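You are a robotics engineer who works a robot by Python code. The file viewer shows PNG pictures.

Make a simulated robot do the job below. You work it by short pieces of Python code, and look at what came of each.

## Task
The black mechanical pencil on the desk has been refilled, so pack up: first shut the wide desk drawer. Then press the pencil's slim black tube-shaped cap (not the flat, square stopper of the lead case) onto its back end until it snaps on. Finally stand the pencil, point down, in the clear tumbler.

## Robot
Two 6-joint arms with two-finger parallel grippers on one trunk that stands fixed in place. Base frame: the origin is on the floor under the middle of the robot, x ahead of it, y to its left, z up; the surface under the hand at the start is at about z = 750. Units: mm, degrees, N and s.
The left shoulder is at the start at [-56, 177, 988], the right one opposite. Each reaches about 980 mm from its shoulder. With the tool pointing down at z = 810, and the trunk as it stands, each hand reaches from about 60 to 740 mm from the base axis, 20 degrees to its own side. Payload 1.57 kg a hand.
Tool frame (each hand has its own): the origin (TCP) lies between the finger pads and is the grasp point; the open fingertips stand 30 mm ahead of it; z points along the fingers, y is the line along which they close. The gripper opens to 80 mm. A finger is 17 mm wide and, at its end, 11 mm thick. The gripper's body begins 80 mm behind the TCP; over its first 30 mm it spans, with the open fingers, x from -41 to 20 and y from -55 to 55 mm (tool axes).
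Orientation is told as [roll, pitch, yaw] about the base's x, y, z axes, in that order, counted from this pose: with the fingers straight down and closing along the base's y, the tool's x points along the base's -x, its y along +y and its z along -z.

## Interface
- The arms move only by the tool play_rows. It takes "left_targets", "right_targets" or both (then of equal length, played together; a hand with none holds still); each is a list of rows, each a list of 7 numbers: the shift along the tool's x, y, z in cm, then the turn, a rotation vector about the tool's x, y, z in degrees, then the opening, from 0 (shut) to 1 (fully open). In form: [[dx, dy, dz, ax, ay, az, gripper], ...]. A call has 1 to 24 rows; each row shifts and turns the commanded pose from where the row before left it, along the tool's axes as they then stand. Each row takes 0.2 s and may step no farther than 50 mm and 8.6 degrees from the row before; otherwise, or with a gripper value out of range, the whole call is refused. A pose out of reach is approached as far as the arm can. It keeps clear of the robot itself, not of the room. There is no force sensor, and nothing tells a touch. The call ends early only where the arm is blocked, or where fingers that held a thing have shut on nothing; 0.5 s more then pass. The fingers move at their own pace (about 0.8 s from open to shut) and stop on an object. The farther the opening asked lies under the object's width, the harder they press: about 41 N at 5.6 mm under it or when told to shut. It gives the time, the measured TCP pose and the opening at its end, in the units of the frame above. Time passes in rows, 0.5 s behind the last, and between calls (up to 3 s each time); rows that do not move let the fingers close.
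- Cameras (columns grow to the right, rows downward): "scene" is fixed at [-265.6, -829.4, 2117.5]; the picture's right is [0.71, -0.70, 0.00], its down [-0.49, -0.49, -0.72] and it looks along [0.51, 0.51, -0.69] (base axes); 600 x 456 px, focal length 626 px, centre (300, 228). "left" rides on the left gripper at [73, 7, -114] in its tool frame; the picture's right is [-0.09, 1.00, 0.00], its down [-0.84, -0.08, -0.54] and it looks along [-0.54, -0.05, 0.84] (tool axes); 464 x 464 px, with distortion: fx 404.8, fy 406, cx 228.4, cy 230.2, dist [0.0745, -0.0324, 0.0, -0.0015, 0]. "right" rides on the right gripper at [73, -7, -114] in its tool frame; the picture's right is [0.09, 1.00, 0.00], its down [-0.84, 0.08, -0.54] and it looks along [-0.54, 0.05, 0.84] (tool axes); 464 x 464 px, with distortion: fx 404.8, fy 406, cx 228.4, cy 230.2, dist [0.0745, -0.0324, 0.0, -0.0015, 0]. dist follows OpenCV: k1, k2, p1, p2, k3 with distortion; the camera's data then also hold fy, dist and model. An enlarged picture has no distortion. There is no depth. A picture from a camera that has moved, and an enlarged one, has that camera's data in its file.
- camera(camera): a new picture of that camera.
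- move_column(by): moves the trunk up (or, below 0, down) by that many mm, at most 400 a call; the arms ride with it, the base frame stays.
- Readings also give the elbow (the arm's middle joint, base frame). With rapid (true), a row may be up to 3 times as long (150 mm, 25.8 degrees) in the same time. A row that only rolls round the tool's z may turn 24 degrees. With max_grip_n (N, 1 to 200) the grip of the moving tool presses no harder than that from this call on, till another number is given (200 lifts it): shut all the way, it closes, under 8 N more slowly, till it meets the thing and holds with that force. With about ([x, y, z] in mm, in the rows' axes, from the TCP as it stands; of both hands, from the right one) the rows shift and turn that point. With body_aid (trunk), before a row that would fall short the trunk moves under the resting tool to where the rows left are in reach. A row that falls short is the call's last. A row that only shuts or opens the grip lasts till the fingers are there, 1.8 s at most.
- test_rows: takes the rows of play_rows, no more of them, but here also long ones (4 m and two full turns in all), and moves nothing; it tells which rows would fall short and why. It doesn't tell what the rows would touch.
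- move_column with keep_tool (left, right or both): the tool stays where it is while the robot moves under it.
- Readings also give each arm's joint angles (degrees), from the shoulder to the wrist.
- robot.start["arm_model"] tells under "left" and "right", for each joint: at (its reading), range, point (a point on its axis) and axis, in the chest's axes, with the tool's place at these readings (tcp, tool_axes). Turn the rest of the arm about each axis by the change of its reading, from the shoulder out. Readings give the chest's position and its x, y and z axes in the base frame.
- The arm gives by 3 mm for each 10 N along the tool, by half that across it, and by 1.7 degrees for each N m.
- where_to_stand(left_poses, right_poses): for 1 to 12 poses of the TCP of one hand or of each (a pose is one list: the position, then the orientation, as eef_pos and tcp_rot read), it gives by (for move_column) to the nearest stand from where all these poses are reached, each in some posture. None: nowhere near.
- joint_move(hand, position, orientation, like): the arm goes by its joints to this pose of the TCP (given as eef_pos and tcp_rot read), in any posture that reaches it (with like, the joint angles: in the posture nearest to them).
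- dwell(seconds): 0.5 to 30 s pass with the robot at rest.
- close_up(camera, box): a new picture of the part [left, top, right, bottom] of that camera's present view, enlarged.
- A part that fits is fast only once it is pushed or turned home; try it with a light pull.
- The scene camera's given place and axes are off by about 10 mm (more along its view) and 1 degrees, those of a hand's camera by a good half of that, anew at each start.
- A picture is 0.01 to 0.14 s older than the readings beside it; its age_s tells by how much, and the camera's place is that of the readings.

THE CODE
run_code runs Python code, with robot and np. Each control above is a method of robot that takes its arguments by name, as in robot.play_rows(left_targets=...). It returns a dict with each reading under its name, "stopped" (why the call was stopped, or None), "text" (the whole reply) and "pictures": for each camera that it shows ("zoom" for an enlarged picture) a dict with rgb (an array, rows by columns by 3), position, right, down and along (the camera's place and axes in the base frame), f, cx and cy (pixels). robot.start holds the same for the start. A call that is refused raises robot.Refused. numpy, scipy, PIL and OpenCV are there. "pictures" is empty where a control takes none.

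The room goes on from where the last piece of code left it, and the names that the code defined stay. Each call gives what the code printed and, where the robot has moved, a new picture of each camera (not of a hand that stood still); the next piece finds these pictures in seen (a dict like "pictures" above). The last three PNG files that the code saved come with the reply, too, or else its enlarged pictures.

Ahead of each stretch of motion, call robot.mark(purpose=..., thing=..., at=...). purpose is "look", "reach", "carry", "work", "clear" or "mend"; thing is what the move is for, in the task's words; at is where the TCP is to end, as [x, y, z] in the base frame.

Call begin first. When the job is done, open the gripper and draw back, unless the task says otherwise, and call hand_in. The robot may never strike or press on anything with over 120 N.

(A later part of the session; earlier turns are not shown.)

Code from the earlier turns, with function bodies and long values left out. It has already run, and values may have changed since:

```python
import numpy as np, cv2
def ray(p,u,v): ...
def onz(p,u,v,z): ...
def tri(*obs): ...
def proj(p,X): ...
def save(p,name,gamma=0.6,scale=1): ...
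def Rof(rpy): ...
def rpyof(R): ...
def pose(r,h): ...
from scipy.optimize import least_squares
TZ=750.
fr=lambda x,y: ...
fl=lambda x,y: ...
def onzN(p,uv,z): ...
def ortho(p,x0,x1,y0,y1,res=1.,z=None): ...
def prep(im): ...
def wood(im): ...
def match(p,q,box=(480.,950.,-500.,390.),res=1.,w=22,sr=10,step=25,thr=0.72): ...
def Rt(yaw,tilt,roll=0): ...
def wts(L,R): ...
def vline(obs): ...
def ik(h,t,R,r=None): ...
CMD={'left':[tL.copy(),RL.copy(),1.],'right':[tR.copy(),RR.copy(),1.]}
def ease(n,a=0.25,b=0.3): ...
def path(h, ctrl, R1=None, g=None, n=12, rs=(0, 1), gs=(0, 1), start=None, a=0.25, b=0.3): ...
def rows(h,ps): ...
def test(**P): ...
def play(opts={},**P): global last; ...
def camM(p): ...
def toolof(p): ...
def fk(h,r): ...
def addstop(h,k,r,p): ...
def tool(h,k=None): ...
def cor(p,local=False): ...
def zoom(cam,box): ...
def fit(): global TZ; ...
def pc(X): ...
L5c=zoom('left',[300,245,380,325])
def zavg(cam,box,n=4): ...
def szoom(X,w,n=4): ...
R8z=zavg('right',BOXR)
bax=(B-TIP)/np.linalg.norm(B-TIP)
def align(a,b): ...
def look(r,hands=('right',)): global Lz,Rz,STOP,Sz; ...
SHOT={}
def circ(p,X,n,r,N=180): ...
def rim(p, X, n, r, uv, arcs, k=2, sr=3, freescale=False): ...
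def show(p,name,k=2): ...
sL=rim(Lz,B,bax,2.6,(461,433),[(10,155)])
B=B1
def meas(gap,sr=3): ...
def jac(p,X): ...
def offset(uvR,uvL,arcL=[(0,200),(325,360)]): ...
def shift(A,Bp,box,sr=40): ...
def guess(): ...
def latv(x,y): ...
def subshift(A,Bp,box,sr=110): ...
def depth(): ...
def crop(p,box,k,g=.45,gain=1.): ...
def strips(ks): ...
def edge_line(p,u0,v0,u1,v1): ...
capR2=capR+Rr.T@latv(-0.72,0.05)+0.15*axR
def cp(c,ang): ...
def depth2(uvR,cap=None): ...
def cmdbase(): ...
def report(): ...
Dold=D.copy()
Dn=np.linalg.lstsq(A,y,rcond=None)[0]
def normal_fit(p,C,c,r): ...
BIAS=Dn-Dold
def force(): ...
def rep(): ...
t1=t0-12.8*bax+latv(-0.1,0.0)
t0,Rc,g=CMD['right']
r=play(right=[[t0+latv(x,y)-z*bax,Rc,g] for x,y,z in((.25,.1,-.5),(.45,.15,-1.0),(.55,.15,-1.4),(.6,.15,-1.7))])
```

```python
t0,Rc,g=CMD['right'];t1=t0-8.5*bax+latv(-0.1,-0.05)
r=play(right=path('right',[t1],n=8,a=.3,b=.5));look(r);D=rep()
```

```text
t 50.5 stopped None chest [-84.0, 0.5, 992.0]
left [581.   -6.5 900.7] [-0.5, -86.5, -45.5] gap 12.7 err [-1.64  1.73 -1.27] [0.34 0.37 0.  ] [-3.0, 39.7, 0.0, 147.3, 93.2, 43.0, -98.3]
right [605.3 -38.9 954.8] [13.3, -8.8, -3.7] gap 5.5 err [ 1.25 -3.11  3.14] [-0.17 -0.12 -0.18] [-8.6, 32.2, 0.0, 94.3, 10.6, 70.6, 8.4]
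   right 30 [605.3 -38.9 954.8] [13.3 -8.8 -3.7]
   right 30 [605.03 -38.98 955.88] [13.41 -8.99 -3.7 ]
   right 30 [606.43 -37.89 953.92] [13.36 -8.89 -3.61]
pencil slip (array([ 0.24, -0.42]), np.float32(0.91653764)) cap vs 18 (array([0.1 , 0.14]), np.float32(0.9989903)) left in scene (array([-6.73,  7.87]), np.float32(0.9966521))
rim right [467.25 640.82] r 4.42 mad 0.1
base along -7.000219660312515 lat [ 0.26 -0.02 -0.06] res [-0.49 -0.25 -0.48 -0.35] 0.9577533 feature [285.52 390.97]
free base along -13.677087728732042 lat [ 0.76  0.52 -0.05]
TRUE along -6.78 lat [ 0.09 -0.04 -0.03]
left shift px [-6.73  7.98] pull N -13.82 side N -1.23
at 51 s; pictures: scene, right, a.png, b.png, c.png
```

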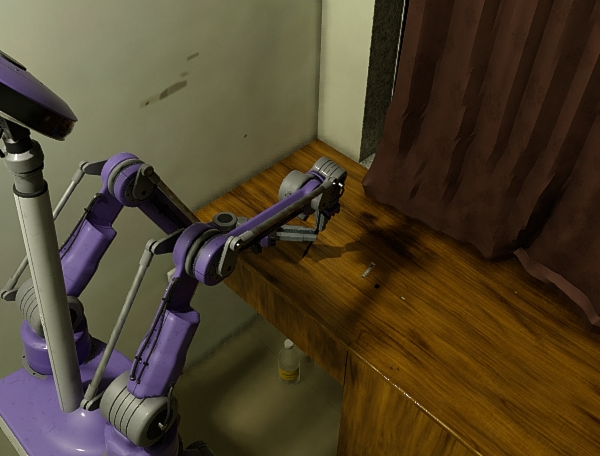

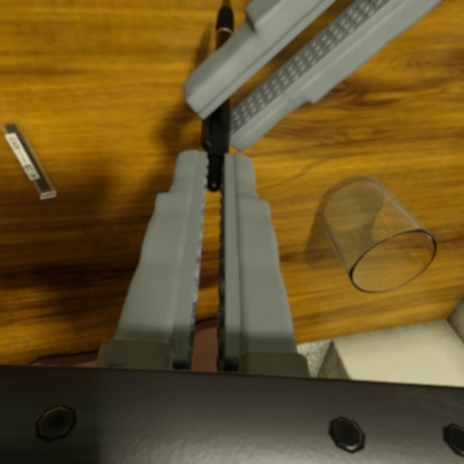

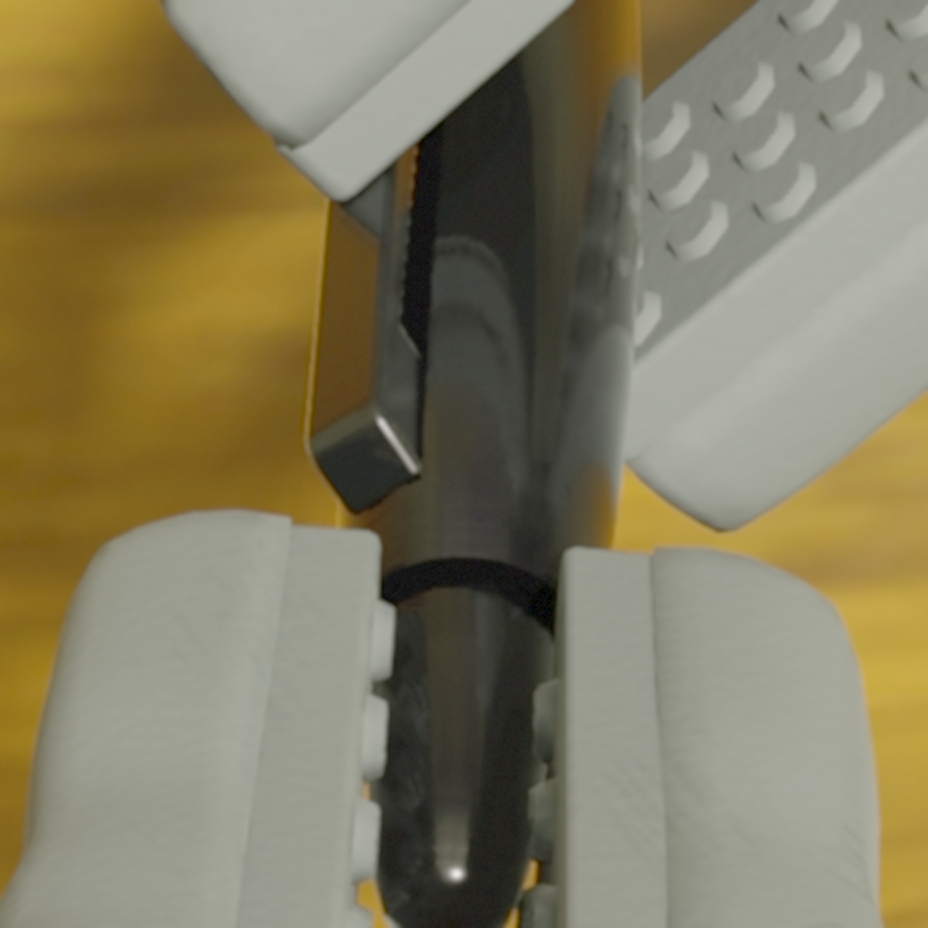

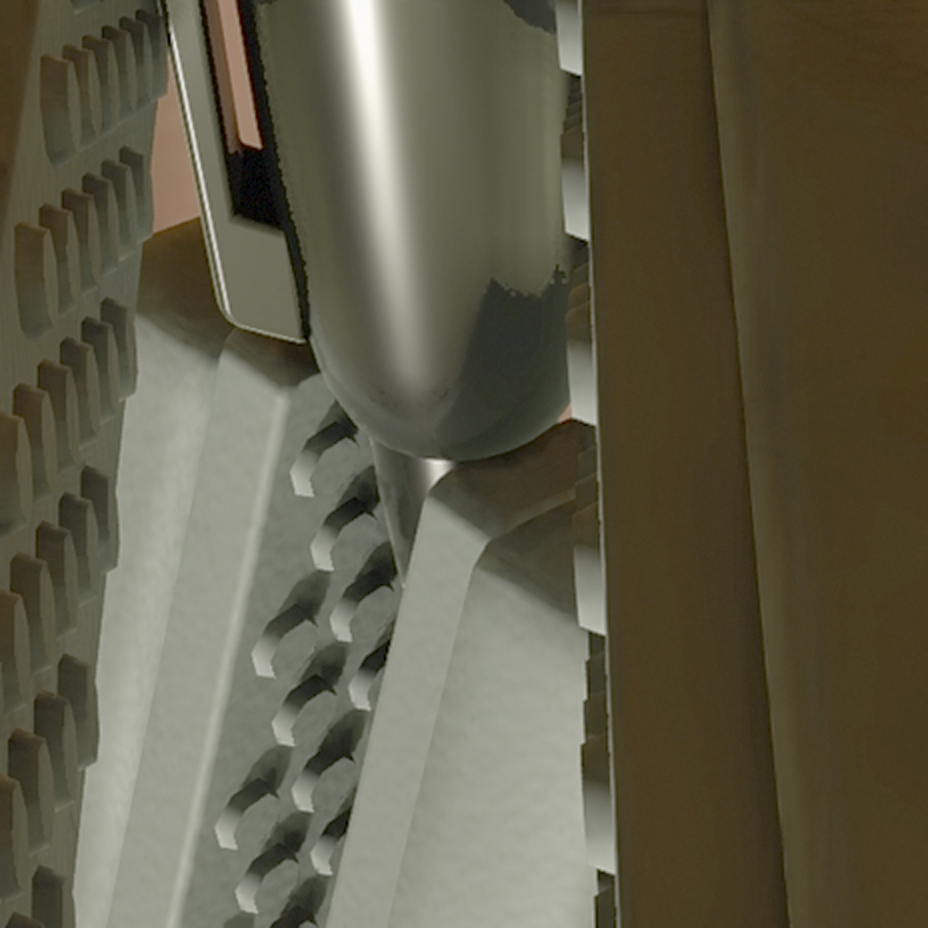

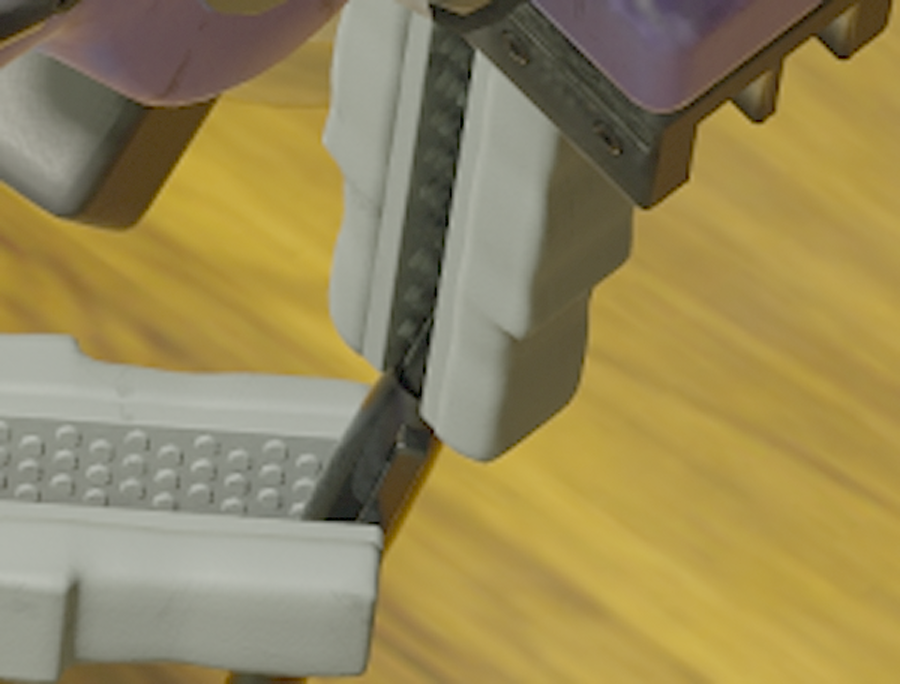

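```python
t0,Rc,g=CMD['right'];t1=t0-5.5*bax+latv(0.15,0.05)
r=play(right=path('right',[t1],n=6,a=.3,b=.5));look(r);D=rep()
```

```text
t 51.8 stopped None chest [-84.0, 0.5, 992.0]
left [581.4  -5.9 899.1] [0.5, -86.0, -46.4] gap 12.7 err [-1.24  2.33 -2.87] [0.74 0.67 0.1 ] [-2.9, 39.7, 0.0, 147.3, 92.5, 42.8, -97.9]
right [605.3 -38.5 951.6] [13.3, -8.8, -3.7] gap 5.5 err [ 2.27 -4.02  5.19] [-0.17 -0.12 -0.18] [-8.6, 32.3, 0.0, 94.7, 10.6, 70.6, 8.5]
   right 31 [605.3 -38.5 951.6] [13.3 -8.8 -3.7]
   right 31 [605.24 -36.49 952.95] [13.35 -8.93 -3.71]
   right 31 [606.38 -37.84 951.45] [13.38 -8.87 -3.71]
pencil slip (array([ 0.08, -0.5 ]), np.float32(0.9140997)) cap vs 18 (array([0.11, 0.16]), np.float32(0.9988206)) left in scene (array([-10.04,  11.71]), np.float32(0.99439335))
rim right [465.76 647.96] r 4.42 mad 0.09
base along -7.297037846069705 lat [ 0.17  0.02 -0.03] res [-0.52 -0.27 -0.51 -0.37] 0.96309036 feature [283.72 387.88]
free base along -19.177087728732033 lat [ 0.91  0.57 -0.07]
TRUE along -7.07 lat [-0. -0.  0.]
left shift px [-10.07  11.82] pull N -20.5 side N -1.9
at 52 s; pictures: scene, a.png, b.png, c.png
```

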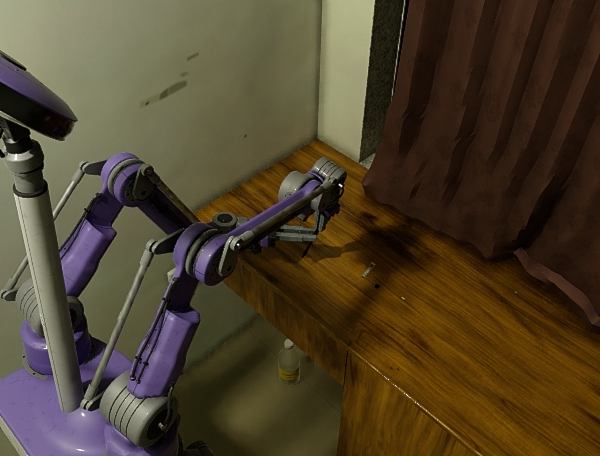

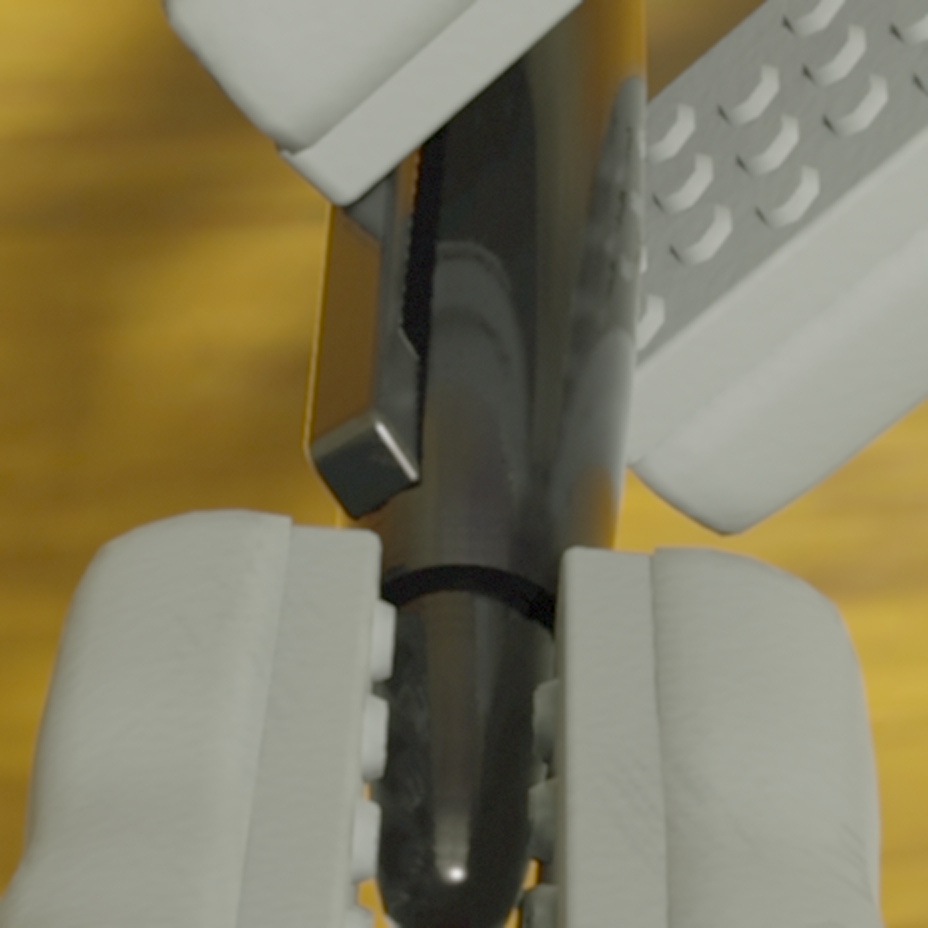

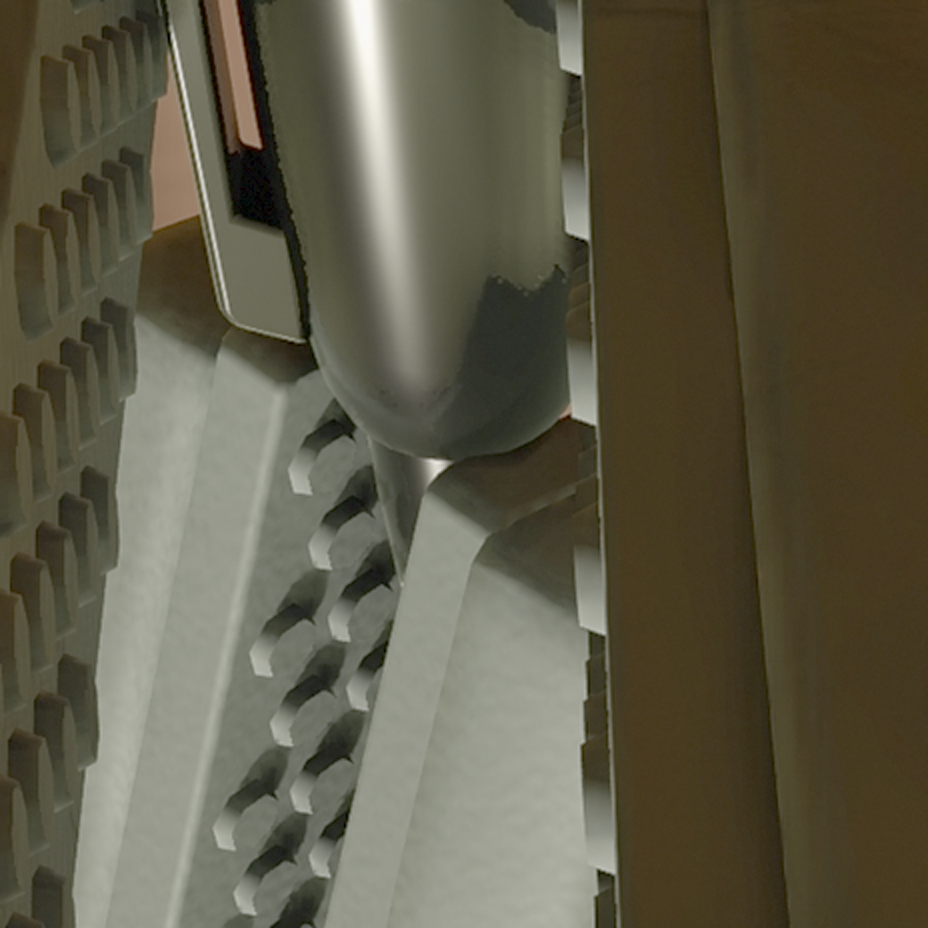

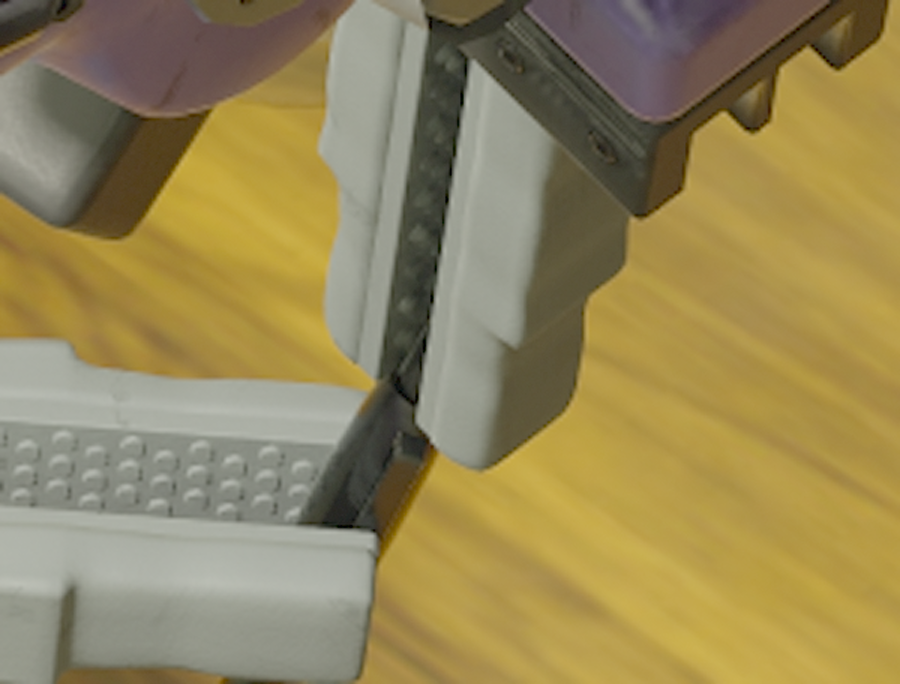

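```python
t0,Rc,g=CMD['right'];t1=t0+13.4*bax+latv(-0.85,-0.3)
r=play(right=path('right',[t1],n=10,a=.25,b=.6));look(r);D=rep()
```

```text
t 54.0 stopped None chest [-84.0, 0.5, 992.0]
left [581.5  -8.4 901.8] [-2.9, -86.9, -42.8] gap 12.7 err [-1.14 -0.17 -0.17] [-0.04  0.18  0.3 ] [-3.1, 39.8, 0.0, 147.3, 94.0, 42.7, -98.7]
right [605.3 -39.2 957.6] [13.3, -8.7, -3.6] gap 5.5 err [ 0.28 -1.34 -1.66] [-0.17 -0.02 -0.08] [-8.5, 32.4, 0.0, 93.4, 10.6, 70.8, 8.3]
   right 32 [605.3 -39.2 957.6] [13.3 -8.7 -3.6]
   right 32 [606.68 -39.69 958.64] [13.31 -8.75 -3.6 ]
   right 32 [607.86 -38.9  957.83] [13.3  -8.72 -3.56]
pencil slip (array([-0.03, -0.59]), np.float32(0.94282585)) cap vs 18 (array([0.17, 0.11]), np.float32(0.9986856)) left in scene (array([-0.87,  1.64]), np.float32(0.9939696))
rim right [463.24 598.56] r 4.42 mad 0.1
base along -4.855211054731946 lat [ 0.4   0.26 -0.03] res [-0.72 -0.36 -0.7  -0.51] 0.9756023 feature [300.53 431.1 ]
free base along -5.7770877287319875 lat [0.06 0.27 0.05]
TRUE along -4.63 lat [0.23 0.24 0.01]
left shift px [-0.87  1.77] pull N -2.91 side N 0.21
at 54 s; pictures: scene, right, left, a.png, b.png, c.png
```

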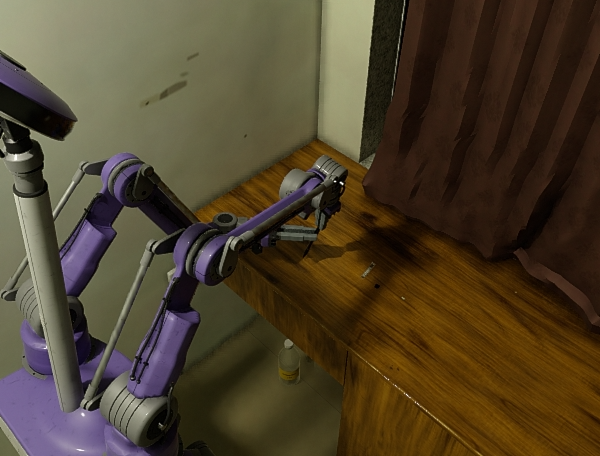

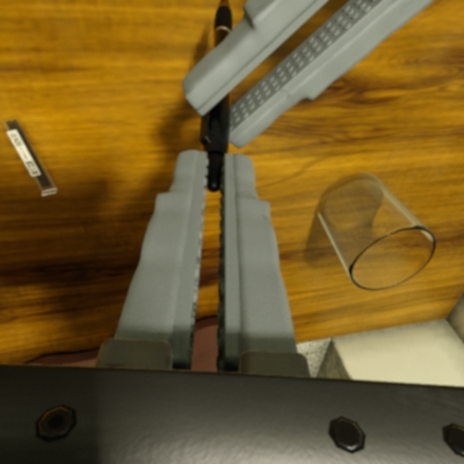

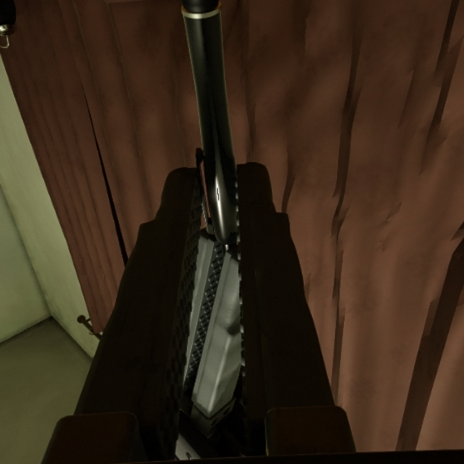

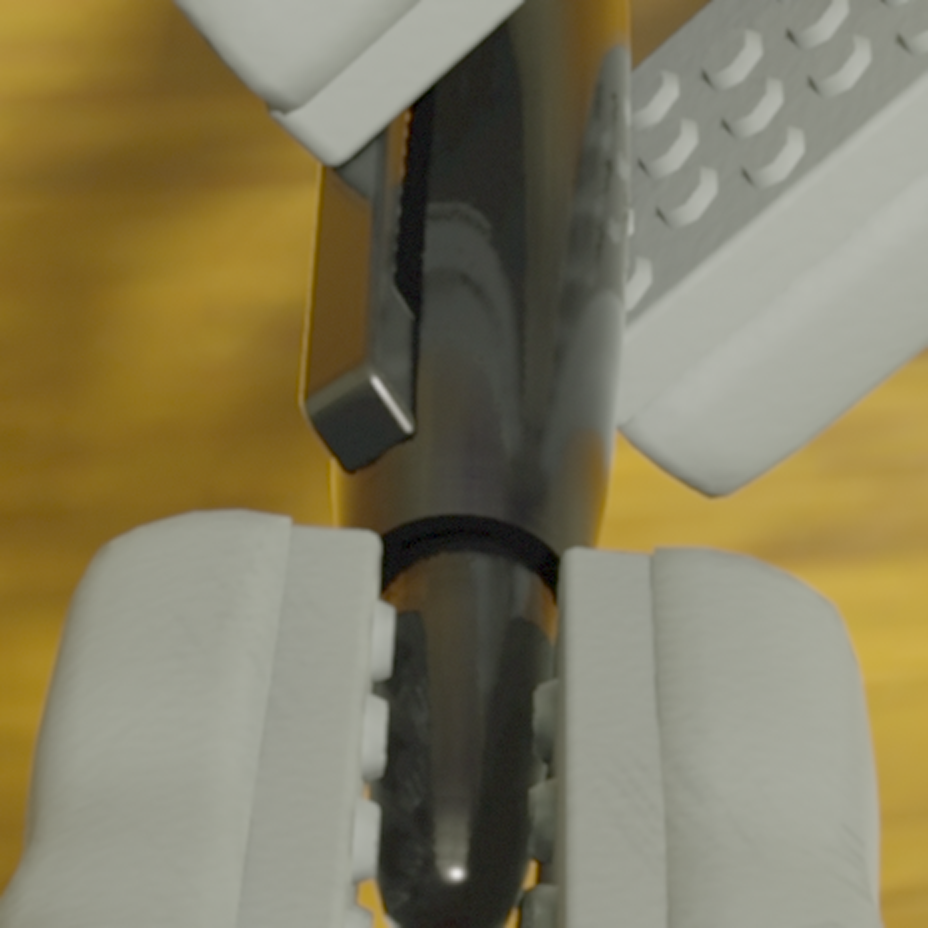

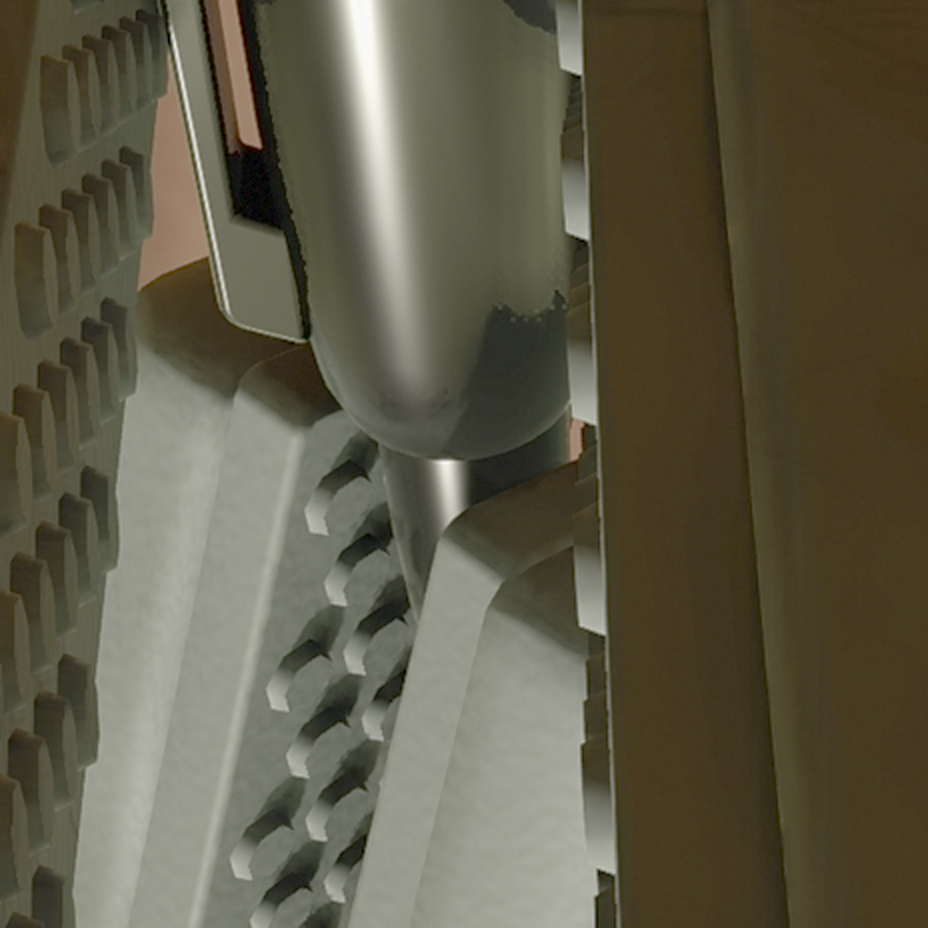

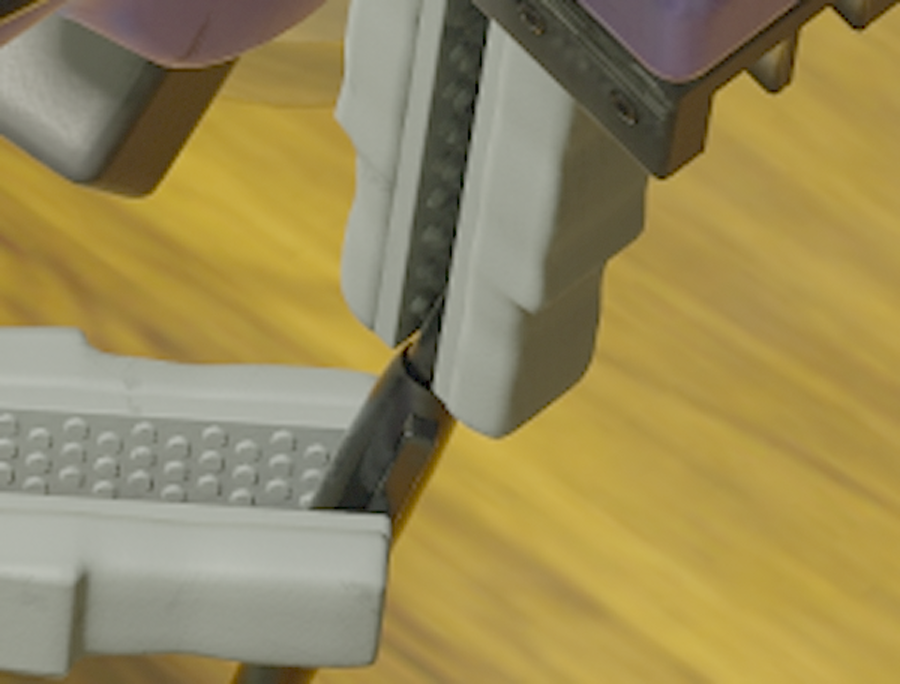

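```python
t0,Rc,g=CMD['right'];t1=t0+1.65*bax+latv(-0.15,-0.15)
robot.mark(purpose='work',thing='slim black tube-shaped cap (light pull)',at=[float(v) for v in t1.round()])
r=play(right=path('right',[t1],n=4,a=.25,b=.6));look(r);D=rep()
```

```text
t 55.1 stopped None chest [-84.0, 0.5, 992.0]
left [581.9  -8.6 902.1] [-2.6, -86.9, -43.2] gap 12.7 err [-0.74 -0.37  0.13] [-0.03  0.17  0.2 ] [-3.1, 39.8, 0.0, 147.2, 94.1, 42.7, -98.8]
right [607.7 -40.1 960.7] [13.4, -8.6, -3.6] gap 5.5 err [ 2.48 -1.71 -0.12] [-0.06  0.08 -0.07] [-8.4, 32.5, 0.0, 93.1, 10.7, 71.0, 8.2]
   right 33 [607.7 -40.1 960.7] [13.4 -8.6 -3.6]
   right 33 [606.94 -39.29 959.38] [13.38 -8.62 -3.57]
   right 33 [608.08 -39.67 958.97] [13.33 -8.53 -3.54]
pencil slip (array([-0.08, -0.56]), np.float32(0.9533508)) cap vs 18 (array([0.21, 0.08]), np.float32(0.99861)) left in scene (array([0.18, 0.05]), np.float32(0.9992692))
rim right [472.46 584.01] r 4.42 mad 0.1
base along -4.049110259869349 lat [ 0.44 -0.04 -0.11] res [-0.97 -0.49 -0.94 -0.68] 0.99173844 feature [298.6  440.35]
free base along -4.1270877287319845 lat [-0.09  0.12  0.05]
TRUE along -3.83 lat [ 0.27 -0.06 -0.07]
left shift px [0.16 0.15] pull N -0.19 side N 0.2
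at 55 s; pictures: scene, a.png, b.png, c.png
```

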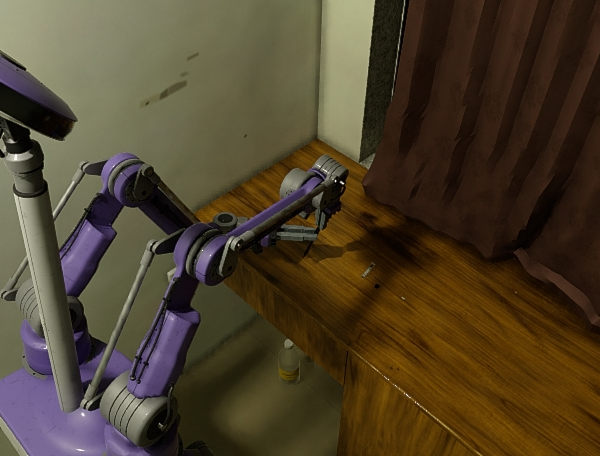

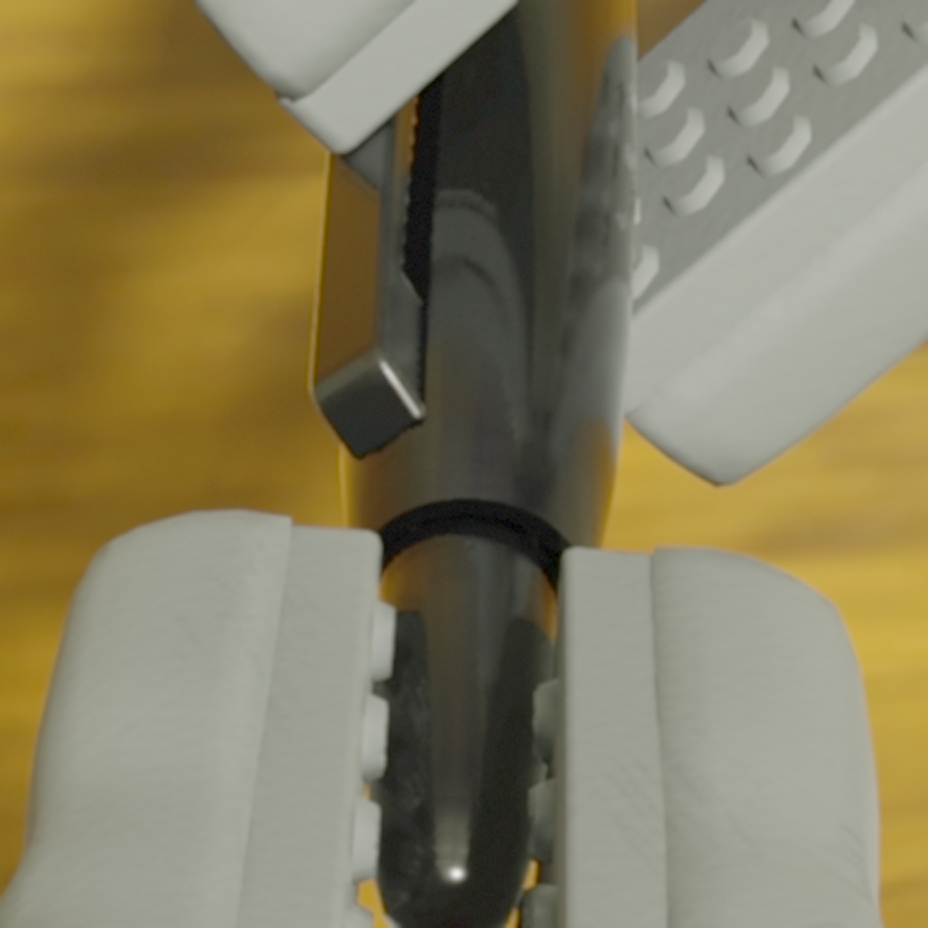

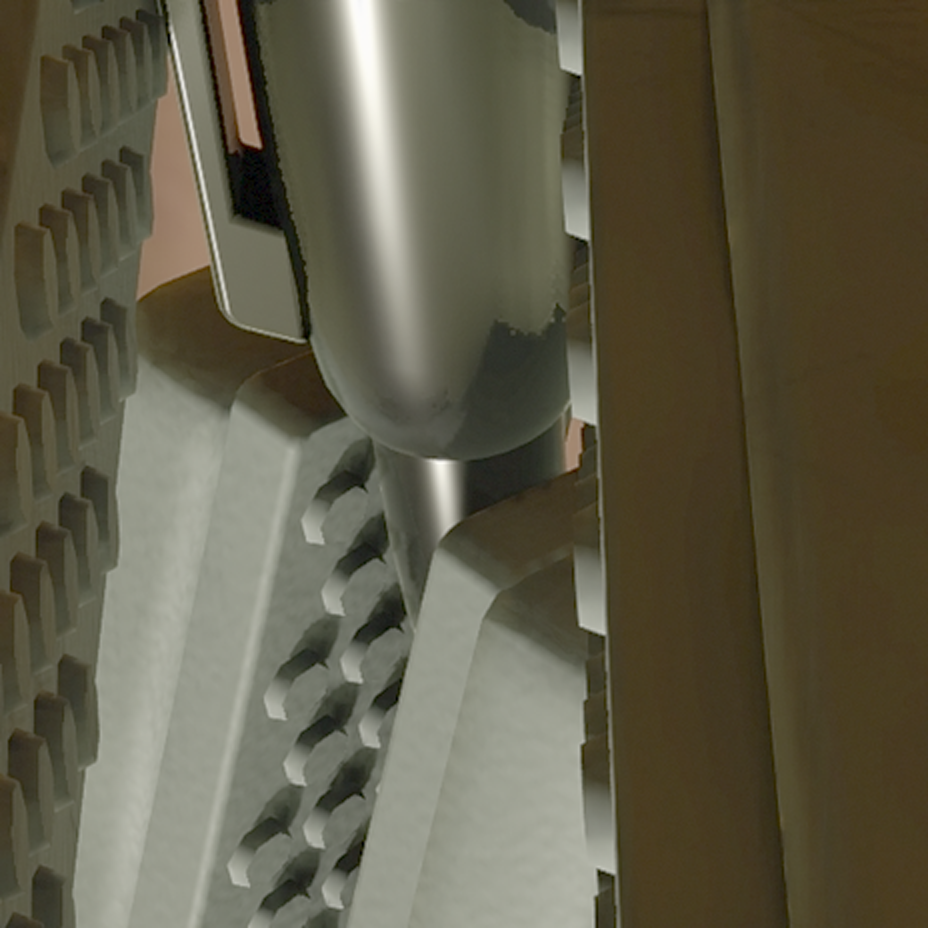

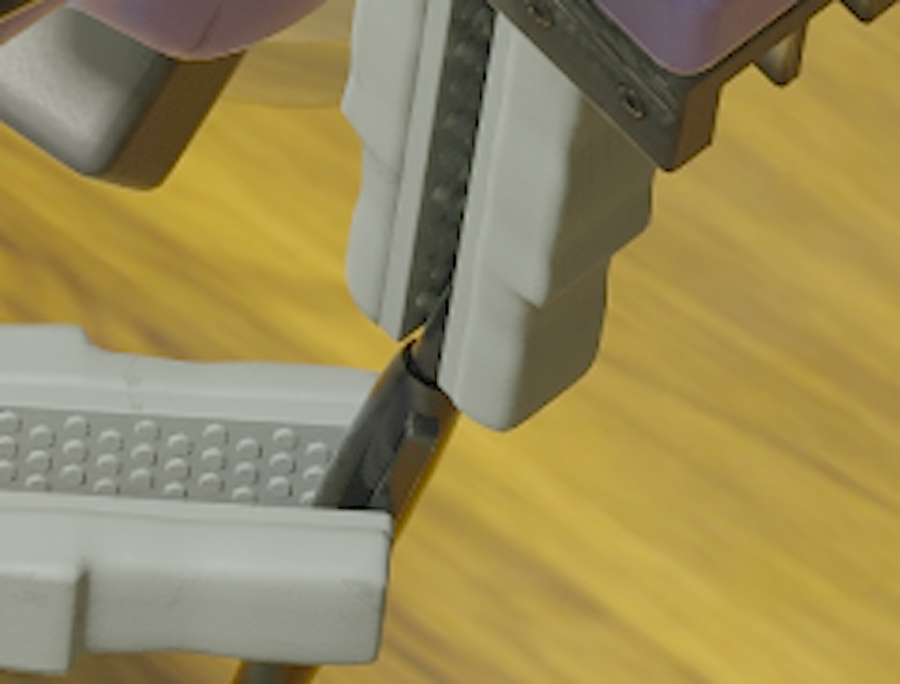

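```python
t0,Rc,g=CMD['right'];t1=t0-0.9*bax
robot.mark(purpose='clear',thing='slim black tube-shaped cap',at=[float(v) for v in t1.round()])
r=play(right=[[t1,Rc,0.],[t1,Rc,0.24]]);look(r)
A1=zavg('right',[170,120,260,210],8);save(A1,'a.png',gamma=.45,scale=2)
force()
```

```text
t 55.8 stopped None chest [-84.0, 0.5, 992.0]
left [581.6  -8.5 902.2] [-2.1, -87.1, -43.7] gap 12.7 err [-1.04 -0.27  0.23] [-0.15  0.01  0.2 ] [-3.1, 39.8, 0.0, 147.3, 94.1, 42.8, -98.9]
right [605.9 -38.9 959.5] [13.4, -8.6, -3.6] gap 19.2 err [ 0.87 -0.72 -0.46] [-0.06  0.08 -0.07] [-8.5, 32.4, 0.0, 93.2, 10.7, 70.9, 8.3]
   right 34 [605.9 -38.9 959.5] [13.4 -8.6 -3.6]
   right 34 [606.31 -39.73 959.34] [13.35 -8.66 -3.56]
   right 34 [607.67 -38.57 958.92] [13.38 -8.6  -3.57]
left shift px [-0.35  0.73] pull N -1.2 side N 0.1
at 56 s; pictures: scene, right, b.png, c.png, a.png
```

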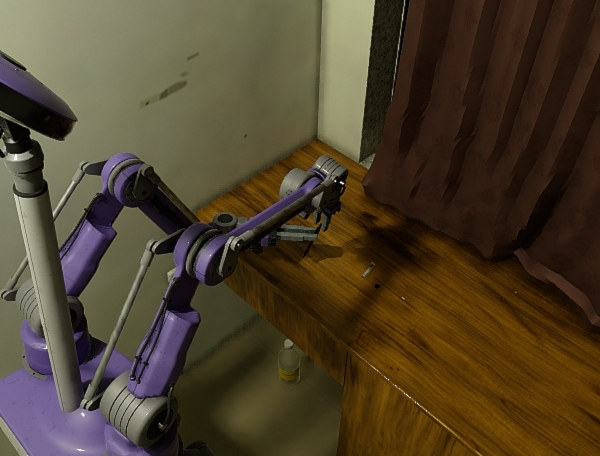

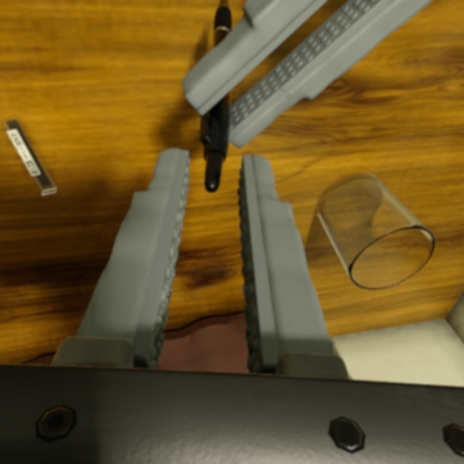

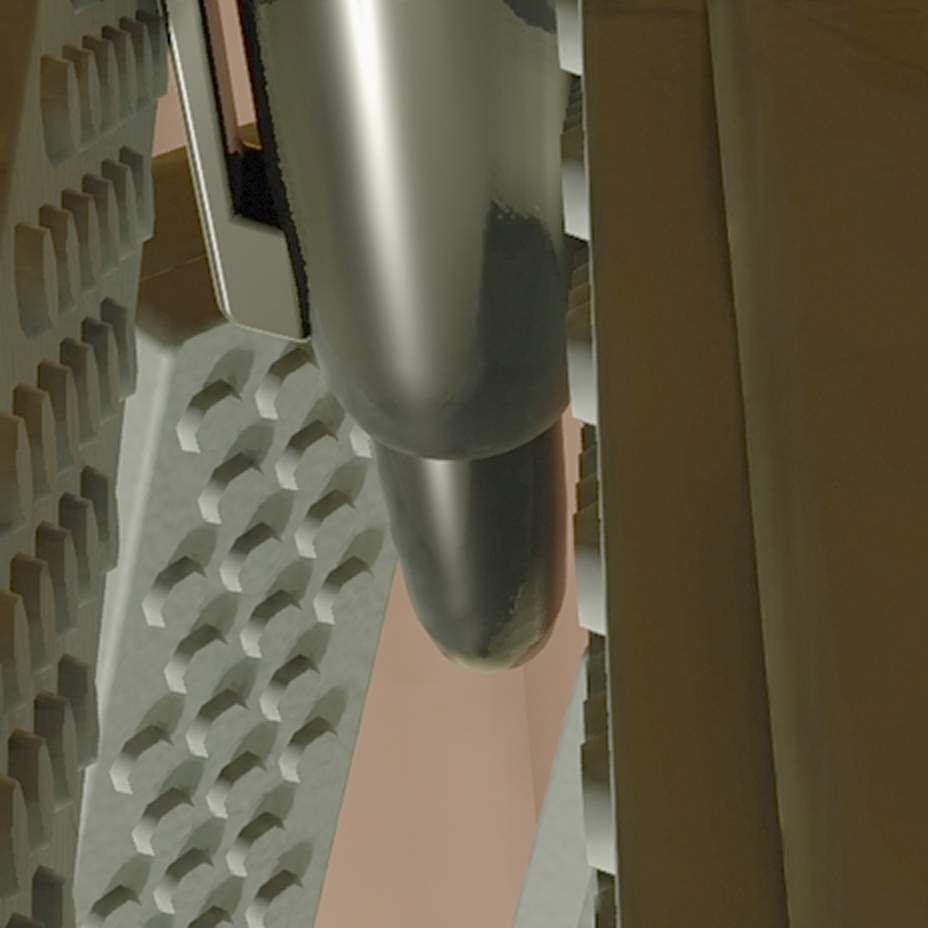

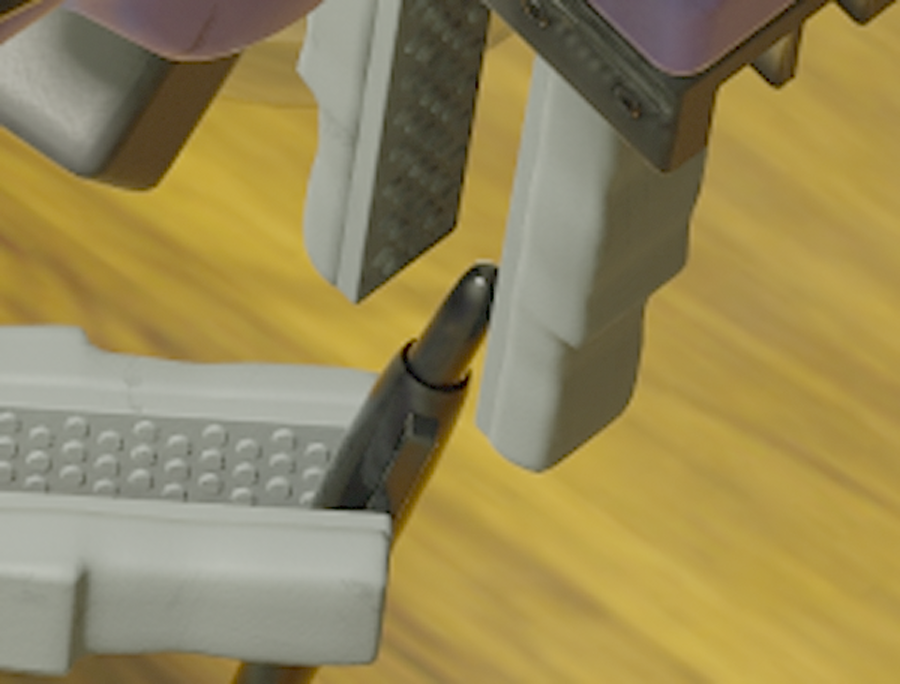

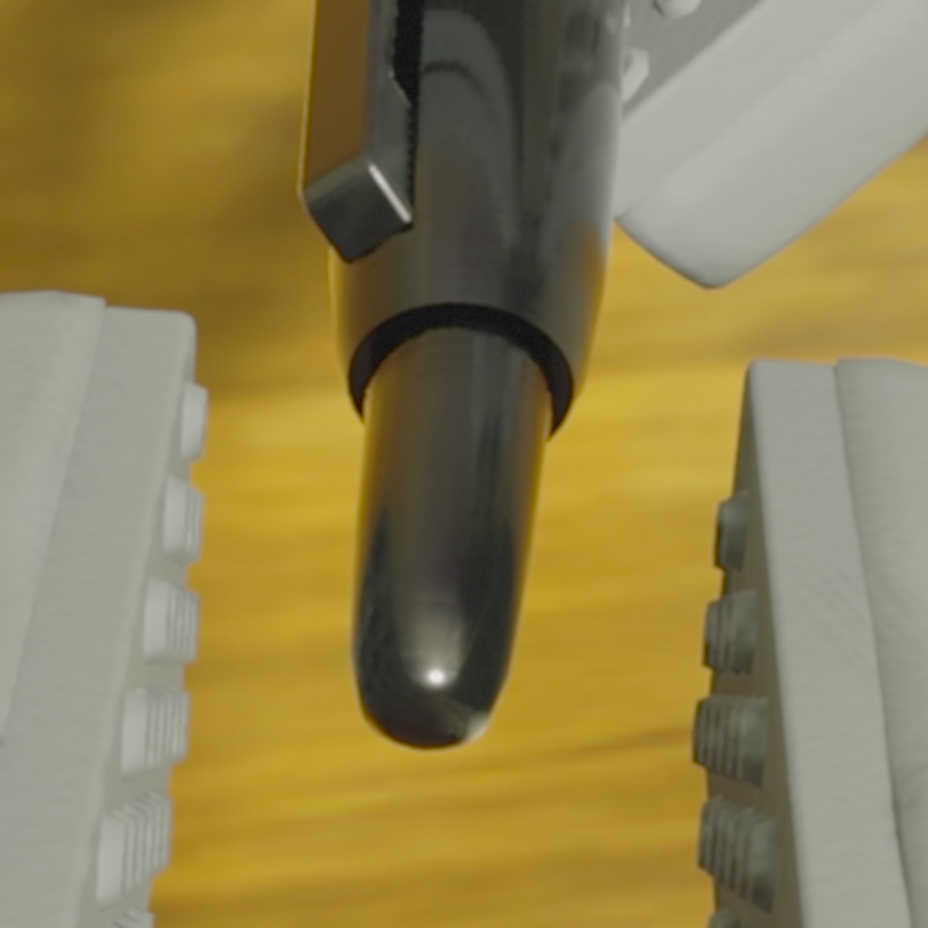

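```python
def prof(x):
    # cap profile: radius against height
    H,a,b,c=x;h=H*np.sin(np.linspace(0,np.pi/2,40));s=h/H
    return h,(3.52+c*s-a*s*s)*np.clip(1-s**b,0,1)**.5
def sil(q,C,n,x):
    h,rr=prof(x);a=np.cross(n,[1,0,0.]);a/=np.linalg.norm(a);b=np.cross(n,a);th=np.linspace(0,2*np.pi,72,endpoint=False)
    X=C+h[:,None,None]*n+rr[:,None,None]*(np.cos(th)[None,:,None]*a+np.sin(th)[None,:,None]*b);d=X.reshape(-1,3)-q['position'];w=d@q['along']
    return np.stack([q['cx']+q['f']*(d@q['right'])/w,q['cy']+q['f']*(d@q['down'])/w],1)
AN=np.linspace(0,2*np.pi,360,endpoint=False);NN=np.stack([np.cos(AN),np.sin(AN)])
def sdist(q,C,n,x,pts): return (pts@NN-(sil(q,C,n,x)@NN).max(0)).max(1)
ptsR8=np.array([(391,440),(388,520),(389,600),(397,670),(420,706),(460,721),(500,711),(525,678),(540,620),(551,540),(557,450),(474,362),(430,372),(520,376)])/2
ptsL5=np.array([(258,210),(272,280),(293,360),(317,430),(342,470),(385,486),(420,468),(431,420),(418,335),(402,255),(387,195),(325,162),(285,173),(362,167)])/1.5
ptsA1=np.array([(364,420),(359,500),(354,580),(353,660),(364,715),(392,741),(432,750),(470,742),(497,712),(514,650),(528,570),(540,495),(550,435)])/2
ptsL=np.array([(376,455),(387,510),(399,560),(416,615),(445,654),(490,672),(530,661),(556,622),(566,570),(566,500),(565,440)])/2
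def f0(x):
    z=np.array([0,0,1.])
    return np.r_[sdist(cor(R8z),np.r_[x[4:6],TZ],z,x[:4],ptsR8),sdist(cor(L5c),np.r_[x[6:8],TZ],z,x[:4],ptsL5)]
o=least_squares(f0,[18,.7,14,0,721,-250.3,721,-250.3],diff_step=None);SH=o.x[:4];print(o.x,o.fun.std())
def cappose(A1,uvm,ptsA,Lz,ptsL):
    m=rim(A1,B-3.6*bax,bax,4.42,uvm,[(0,25),(160,360)],sr=2.5);oR=m-proj(cor(A1),B-3.6*bax);oL=sL+[0,-.3]-proj(cor(Lz),B)
    def f(x):
        C=B+x[0]*bax+latv(x[1],x[2]);n=bax+latv(*np.radians(x[3:5]));n/=np.linalg.norm(n)
        return np.r_[sdist(cor(A1),C,n,SH,ptsA-oR),sdist(cor(Lz),C,n,SH,ptsL-oL)]
    o=least_squares(f,[-4,0.01,0.01,0.1,0.1]);print('depth,x,y,leanx,leany',o.x,'rms',o.fun.std());return o.x
X34=cappose(A1,(461,386),ptsA1,Lz,ptsL);A34=A1
```

```text
[  17.94    1.63   20.8     0.66  721.1  -250.14  720.9  -250.03] 0.6532512797958863
rim right [460.88 386.79] r 4.42 mad 0.1
depth,x,y,leanx,leany [-4.41  0.08  0.02  1.89 -1.5 ] rms 0.8708518803700227
at 56 s; pictures: none, as the robot has not moved
```

```python
tn,Rn=tool('right');axn=Rn.T@bax;capT=capR2+Rn.T@BIAS
print('pad end above cap base before',(capT[2]-30)/-axn[2])
t0,Rc,g=CMD['right'];t1=t0+4.7*bax+latv(0.1,-0.1)
robot.mark(purpose='mend',thing='slim black tube-shaped cap',at=[float(v) for v in t1.round()])
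r=play(right=path('right',[t1],g=0.16,n=3,a=.4,b=.6)+[[t1,Rc,0.]]);look(r);D=rep()
A35=zavg('right',[170,110,260,200],8);save(A35,'a.png',gamma=.45,scale=2)
```

```text
pad end above cap base before 6.524362375325898
t 57.4 stopped None chest [-84.0, 0.5, 992.0]
left [581.6  -8.5 902.2] [-2.2, -87.0, -43.5] gap 12.7 err [-1.04 -0.27  0.23] [-0.08  0.08  0.3 ] [-3.1, 39.8, 0.0, 147.3, 94.1, 42.8, -98.9]
right [607.  -40.5 964.6] [13.4, -8.6, -3.6] gap 5.4 err [ 0.87 -1.13  0.22] [-0.06  0.08 -0.07] [-8.3, 32.4, 0.0, 92.4, 10.7, 71.0, 8.1]
   right 35 [607.  -40.5 964.6] [13.4 -8.6 -3.6]
   right 35 [607.31 -41.02 964.63] [13.31 -8.67 -3.5 ]
   right 35 [608.61 -40.87 963.12] [13.3  -8.55 -3.54]
pencil slip (array([ 0.06, -0.22]), np.float32(0.9990951)) cap vs 18 (array([29.37,  5.03]), np.float32(0.4669118)) left in scene (array([-0.03,  0.47]), np.float32(0.9953835))
rim right [473.63 509.78] r 4.42 mad 0.1
base along 0.67269812228376 lat [-0.04  0.1   0.03] res [-1.13 -0.56 -1.1  -0.79] 0.9920653 feature [304.63 531.36]
free base along -0.32708772873190595 lat [0.01 0.02 0.  ]
TRUE along 0.89 lat [-0.22  0.07  0.07]
left shift px [-0.17  0.6 ] pull N -0.95 side N 0.17
at 57 s; pictures: scene, right, b.png, c.png, a.png
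```

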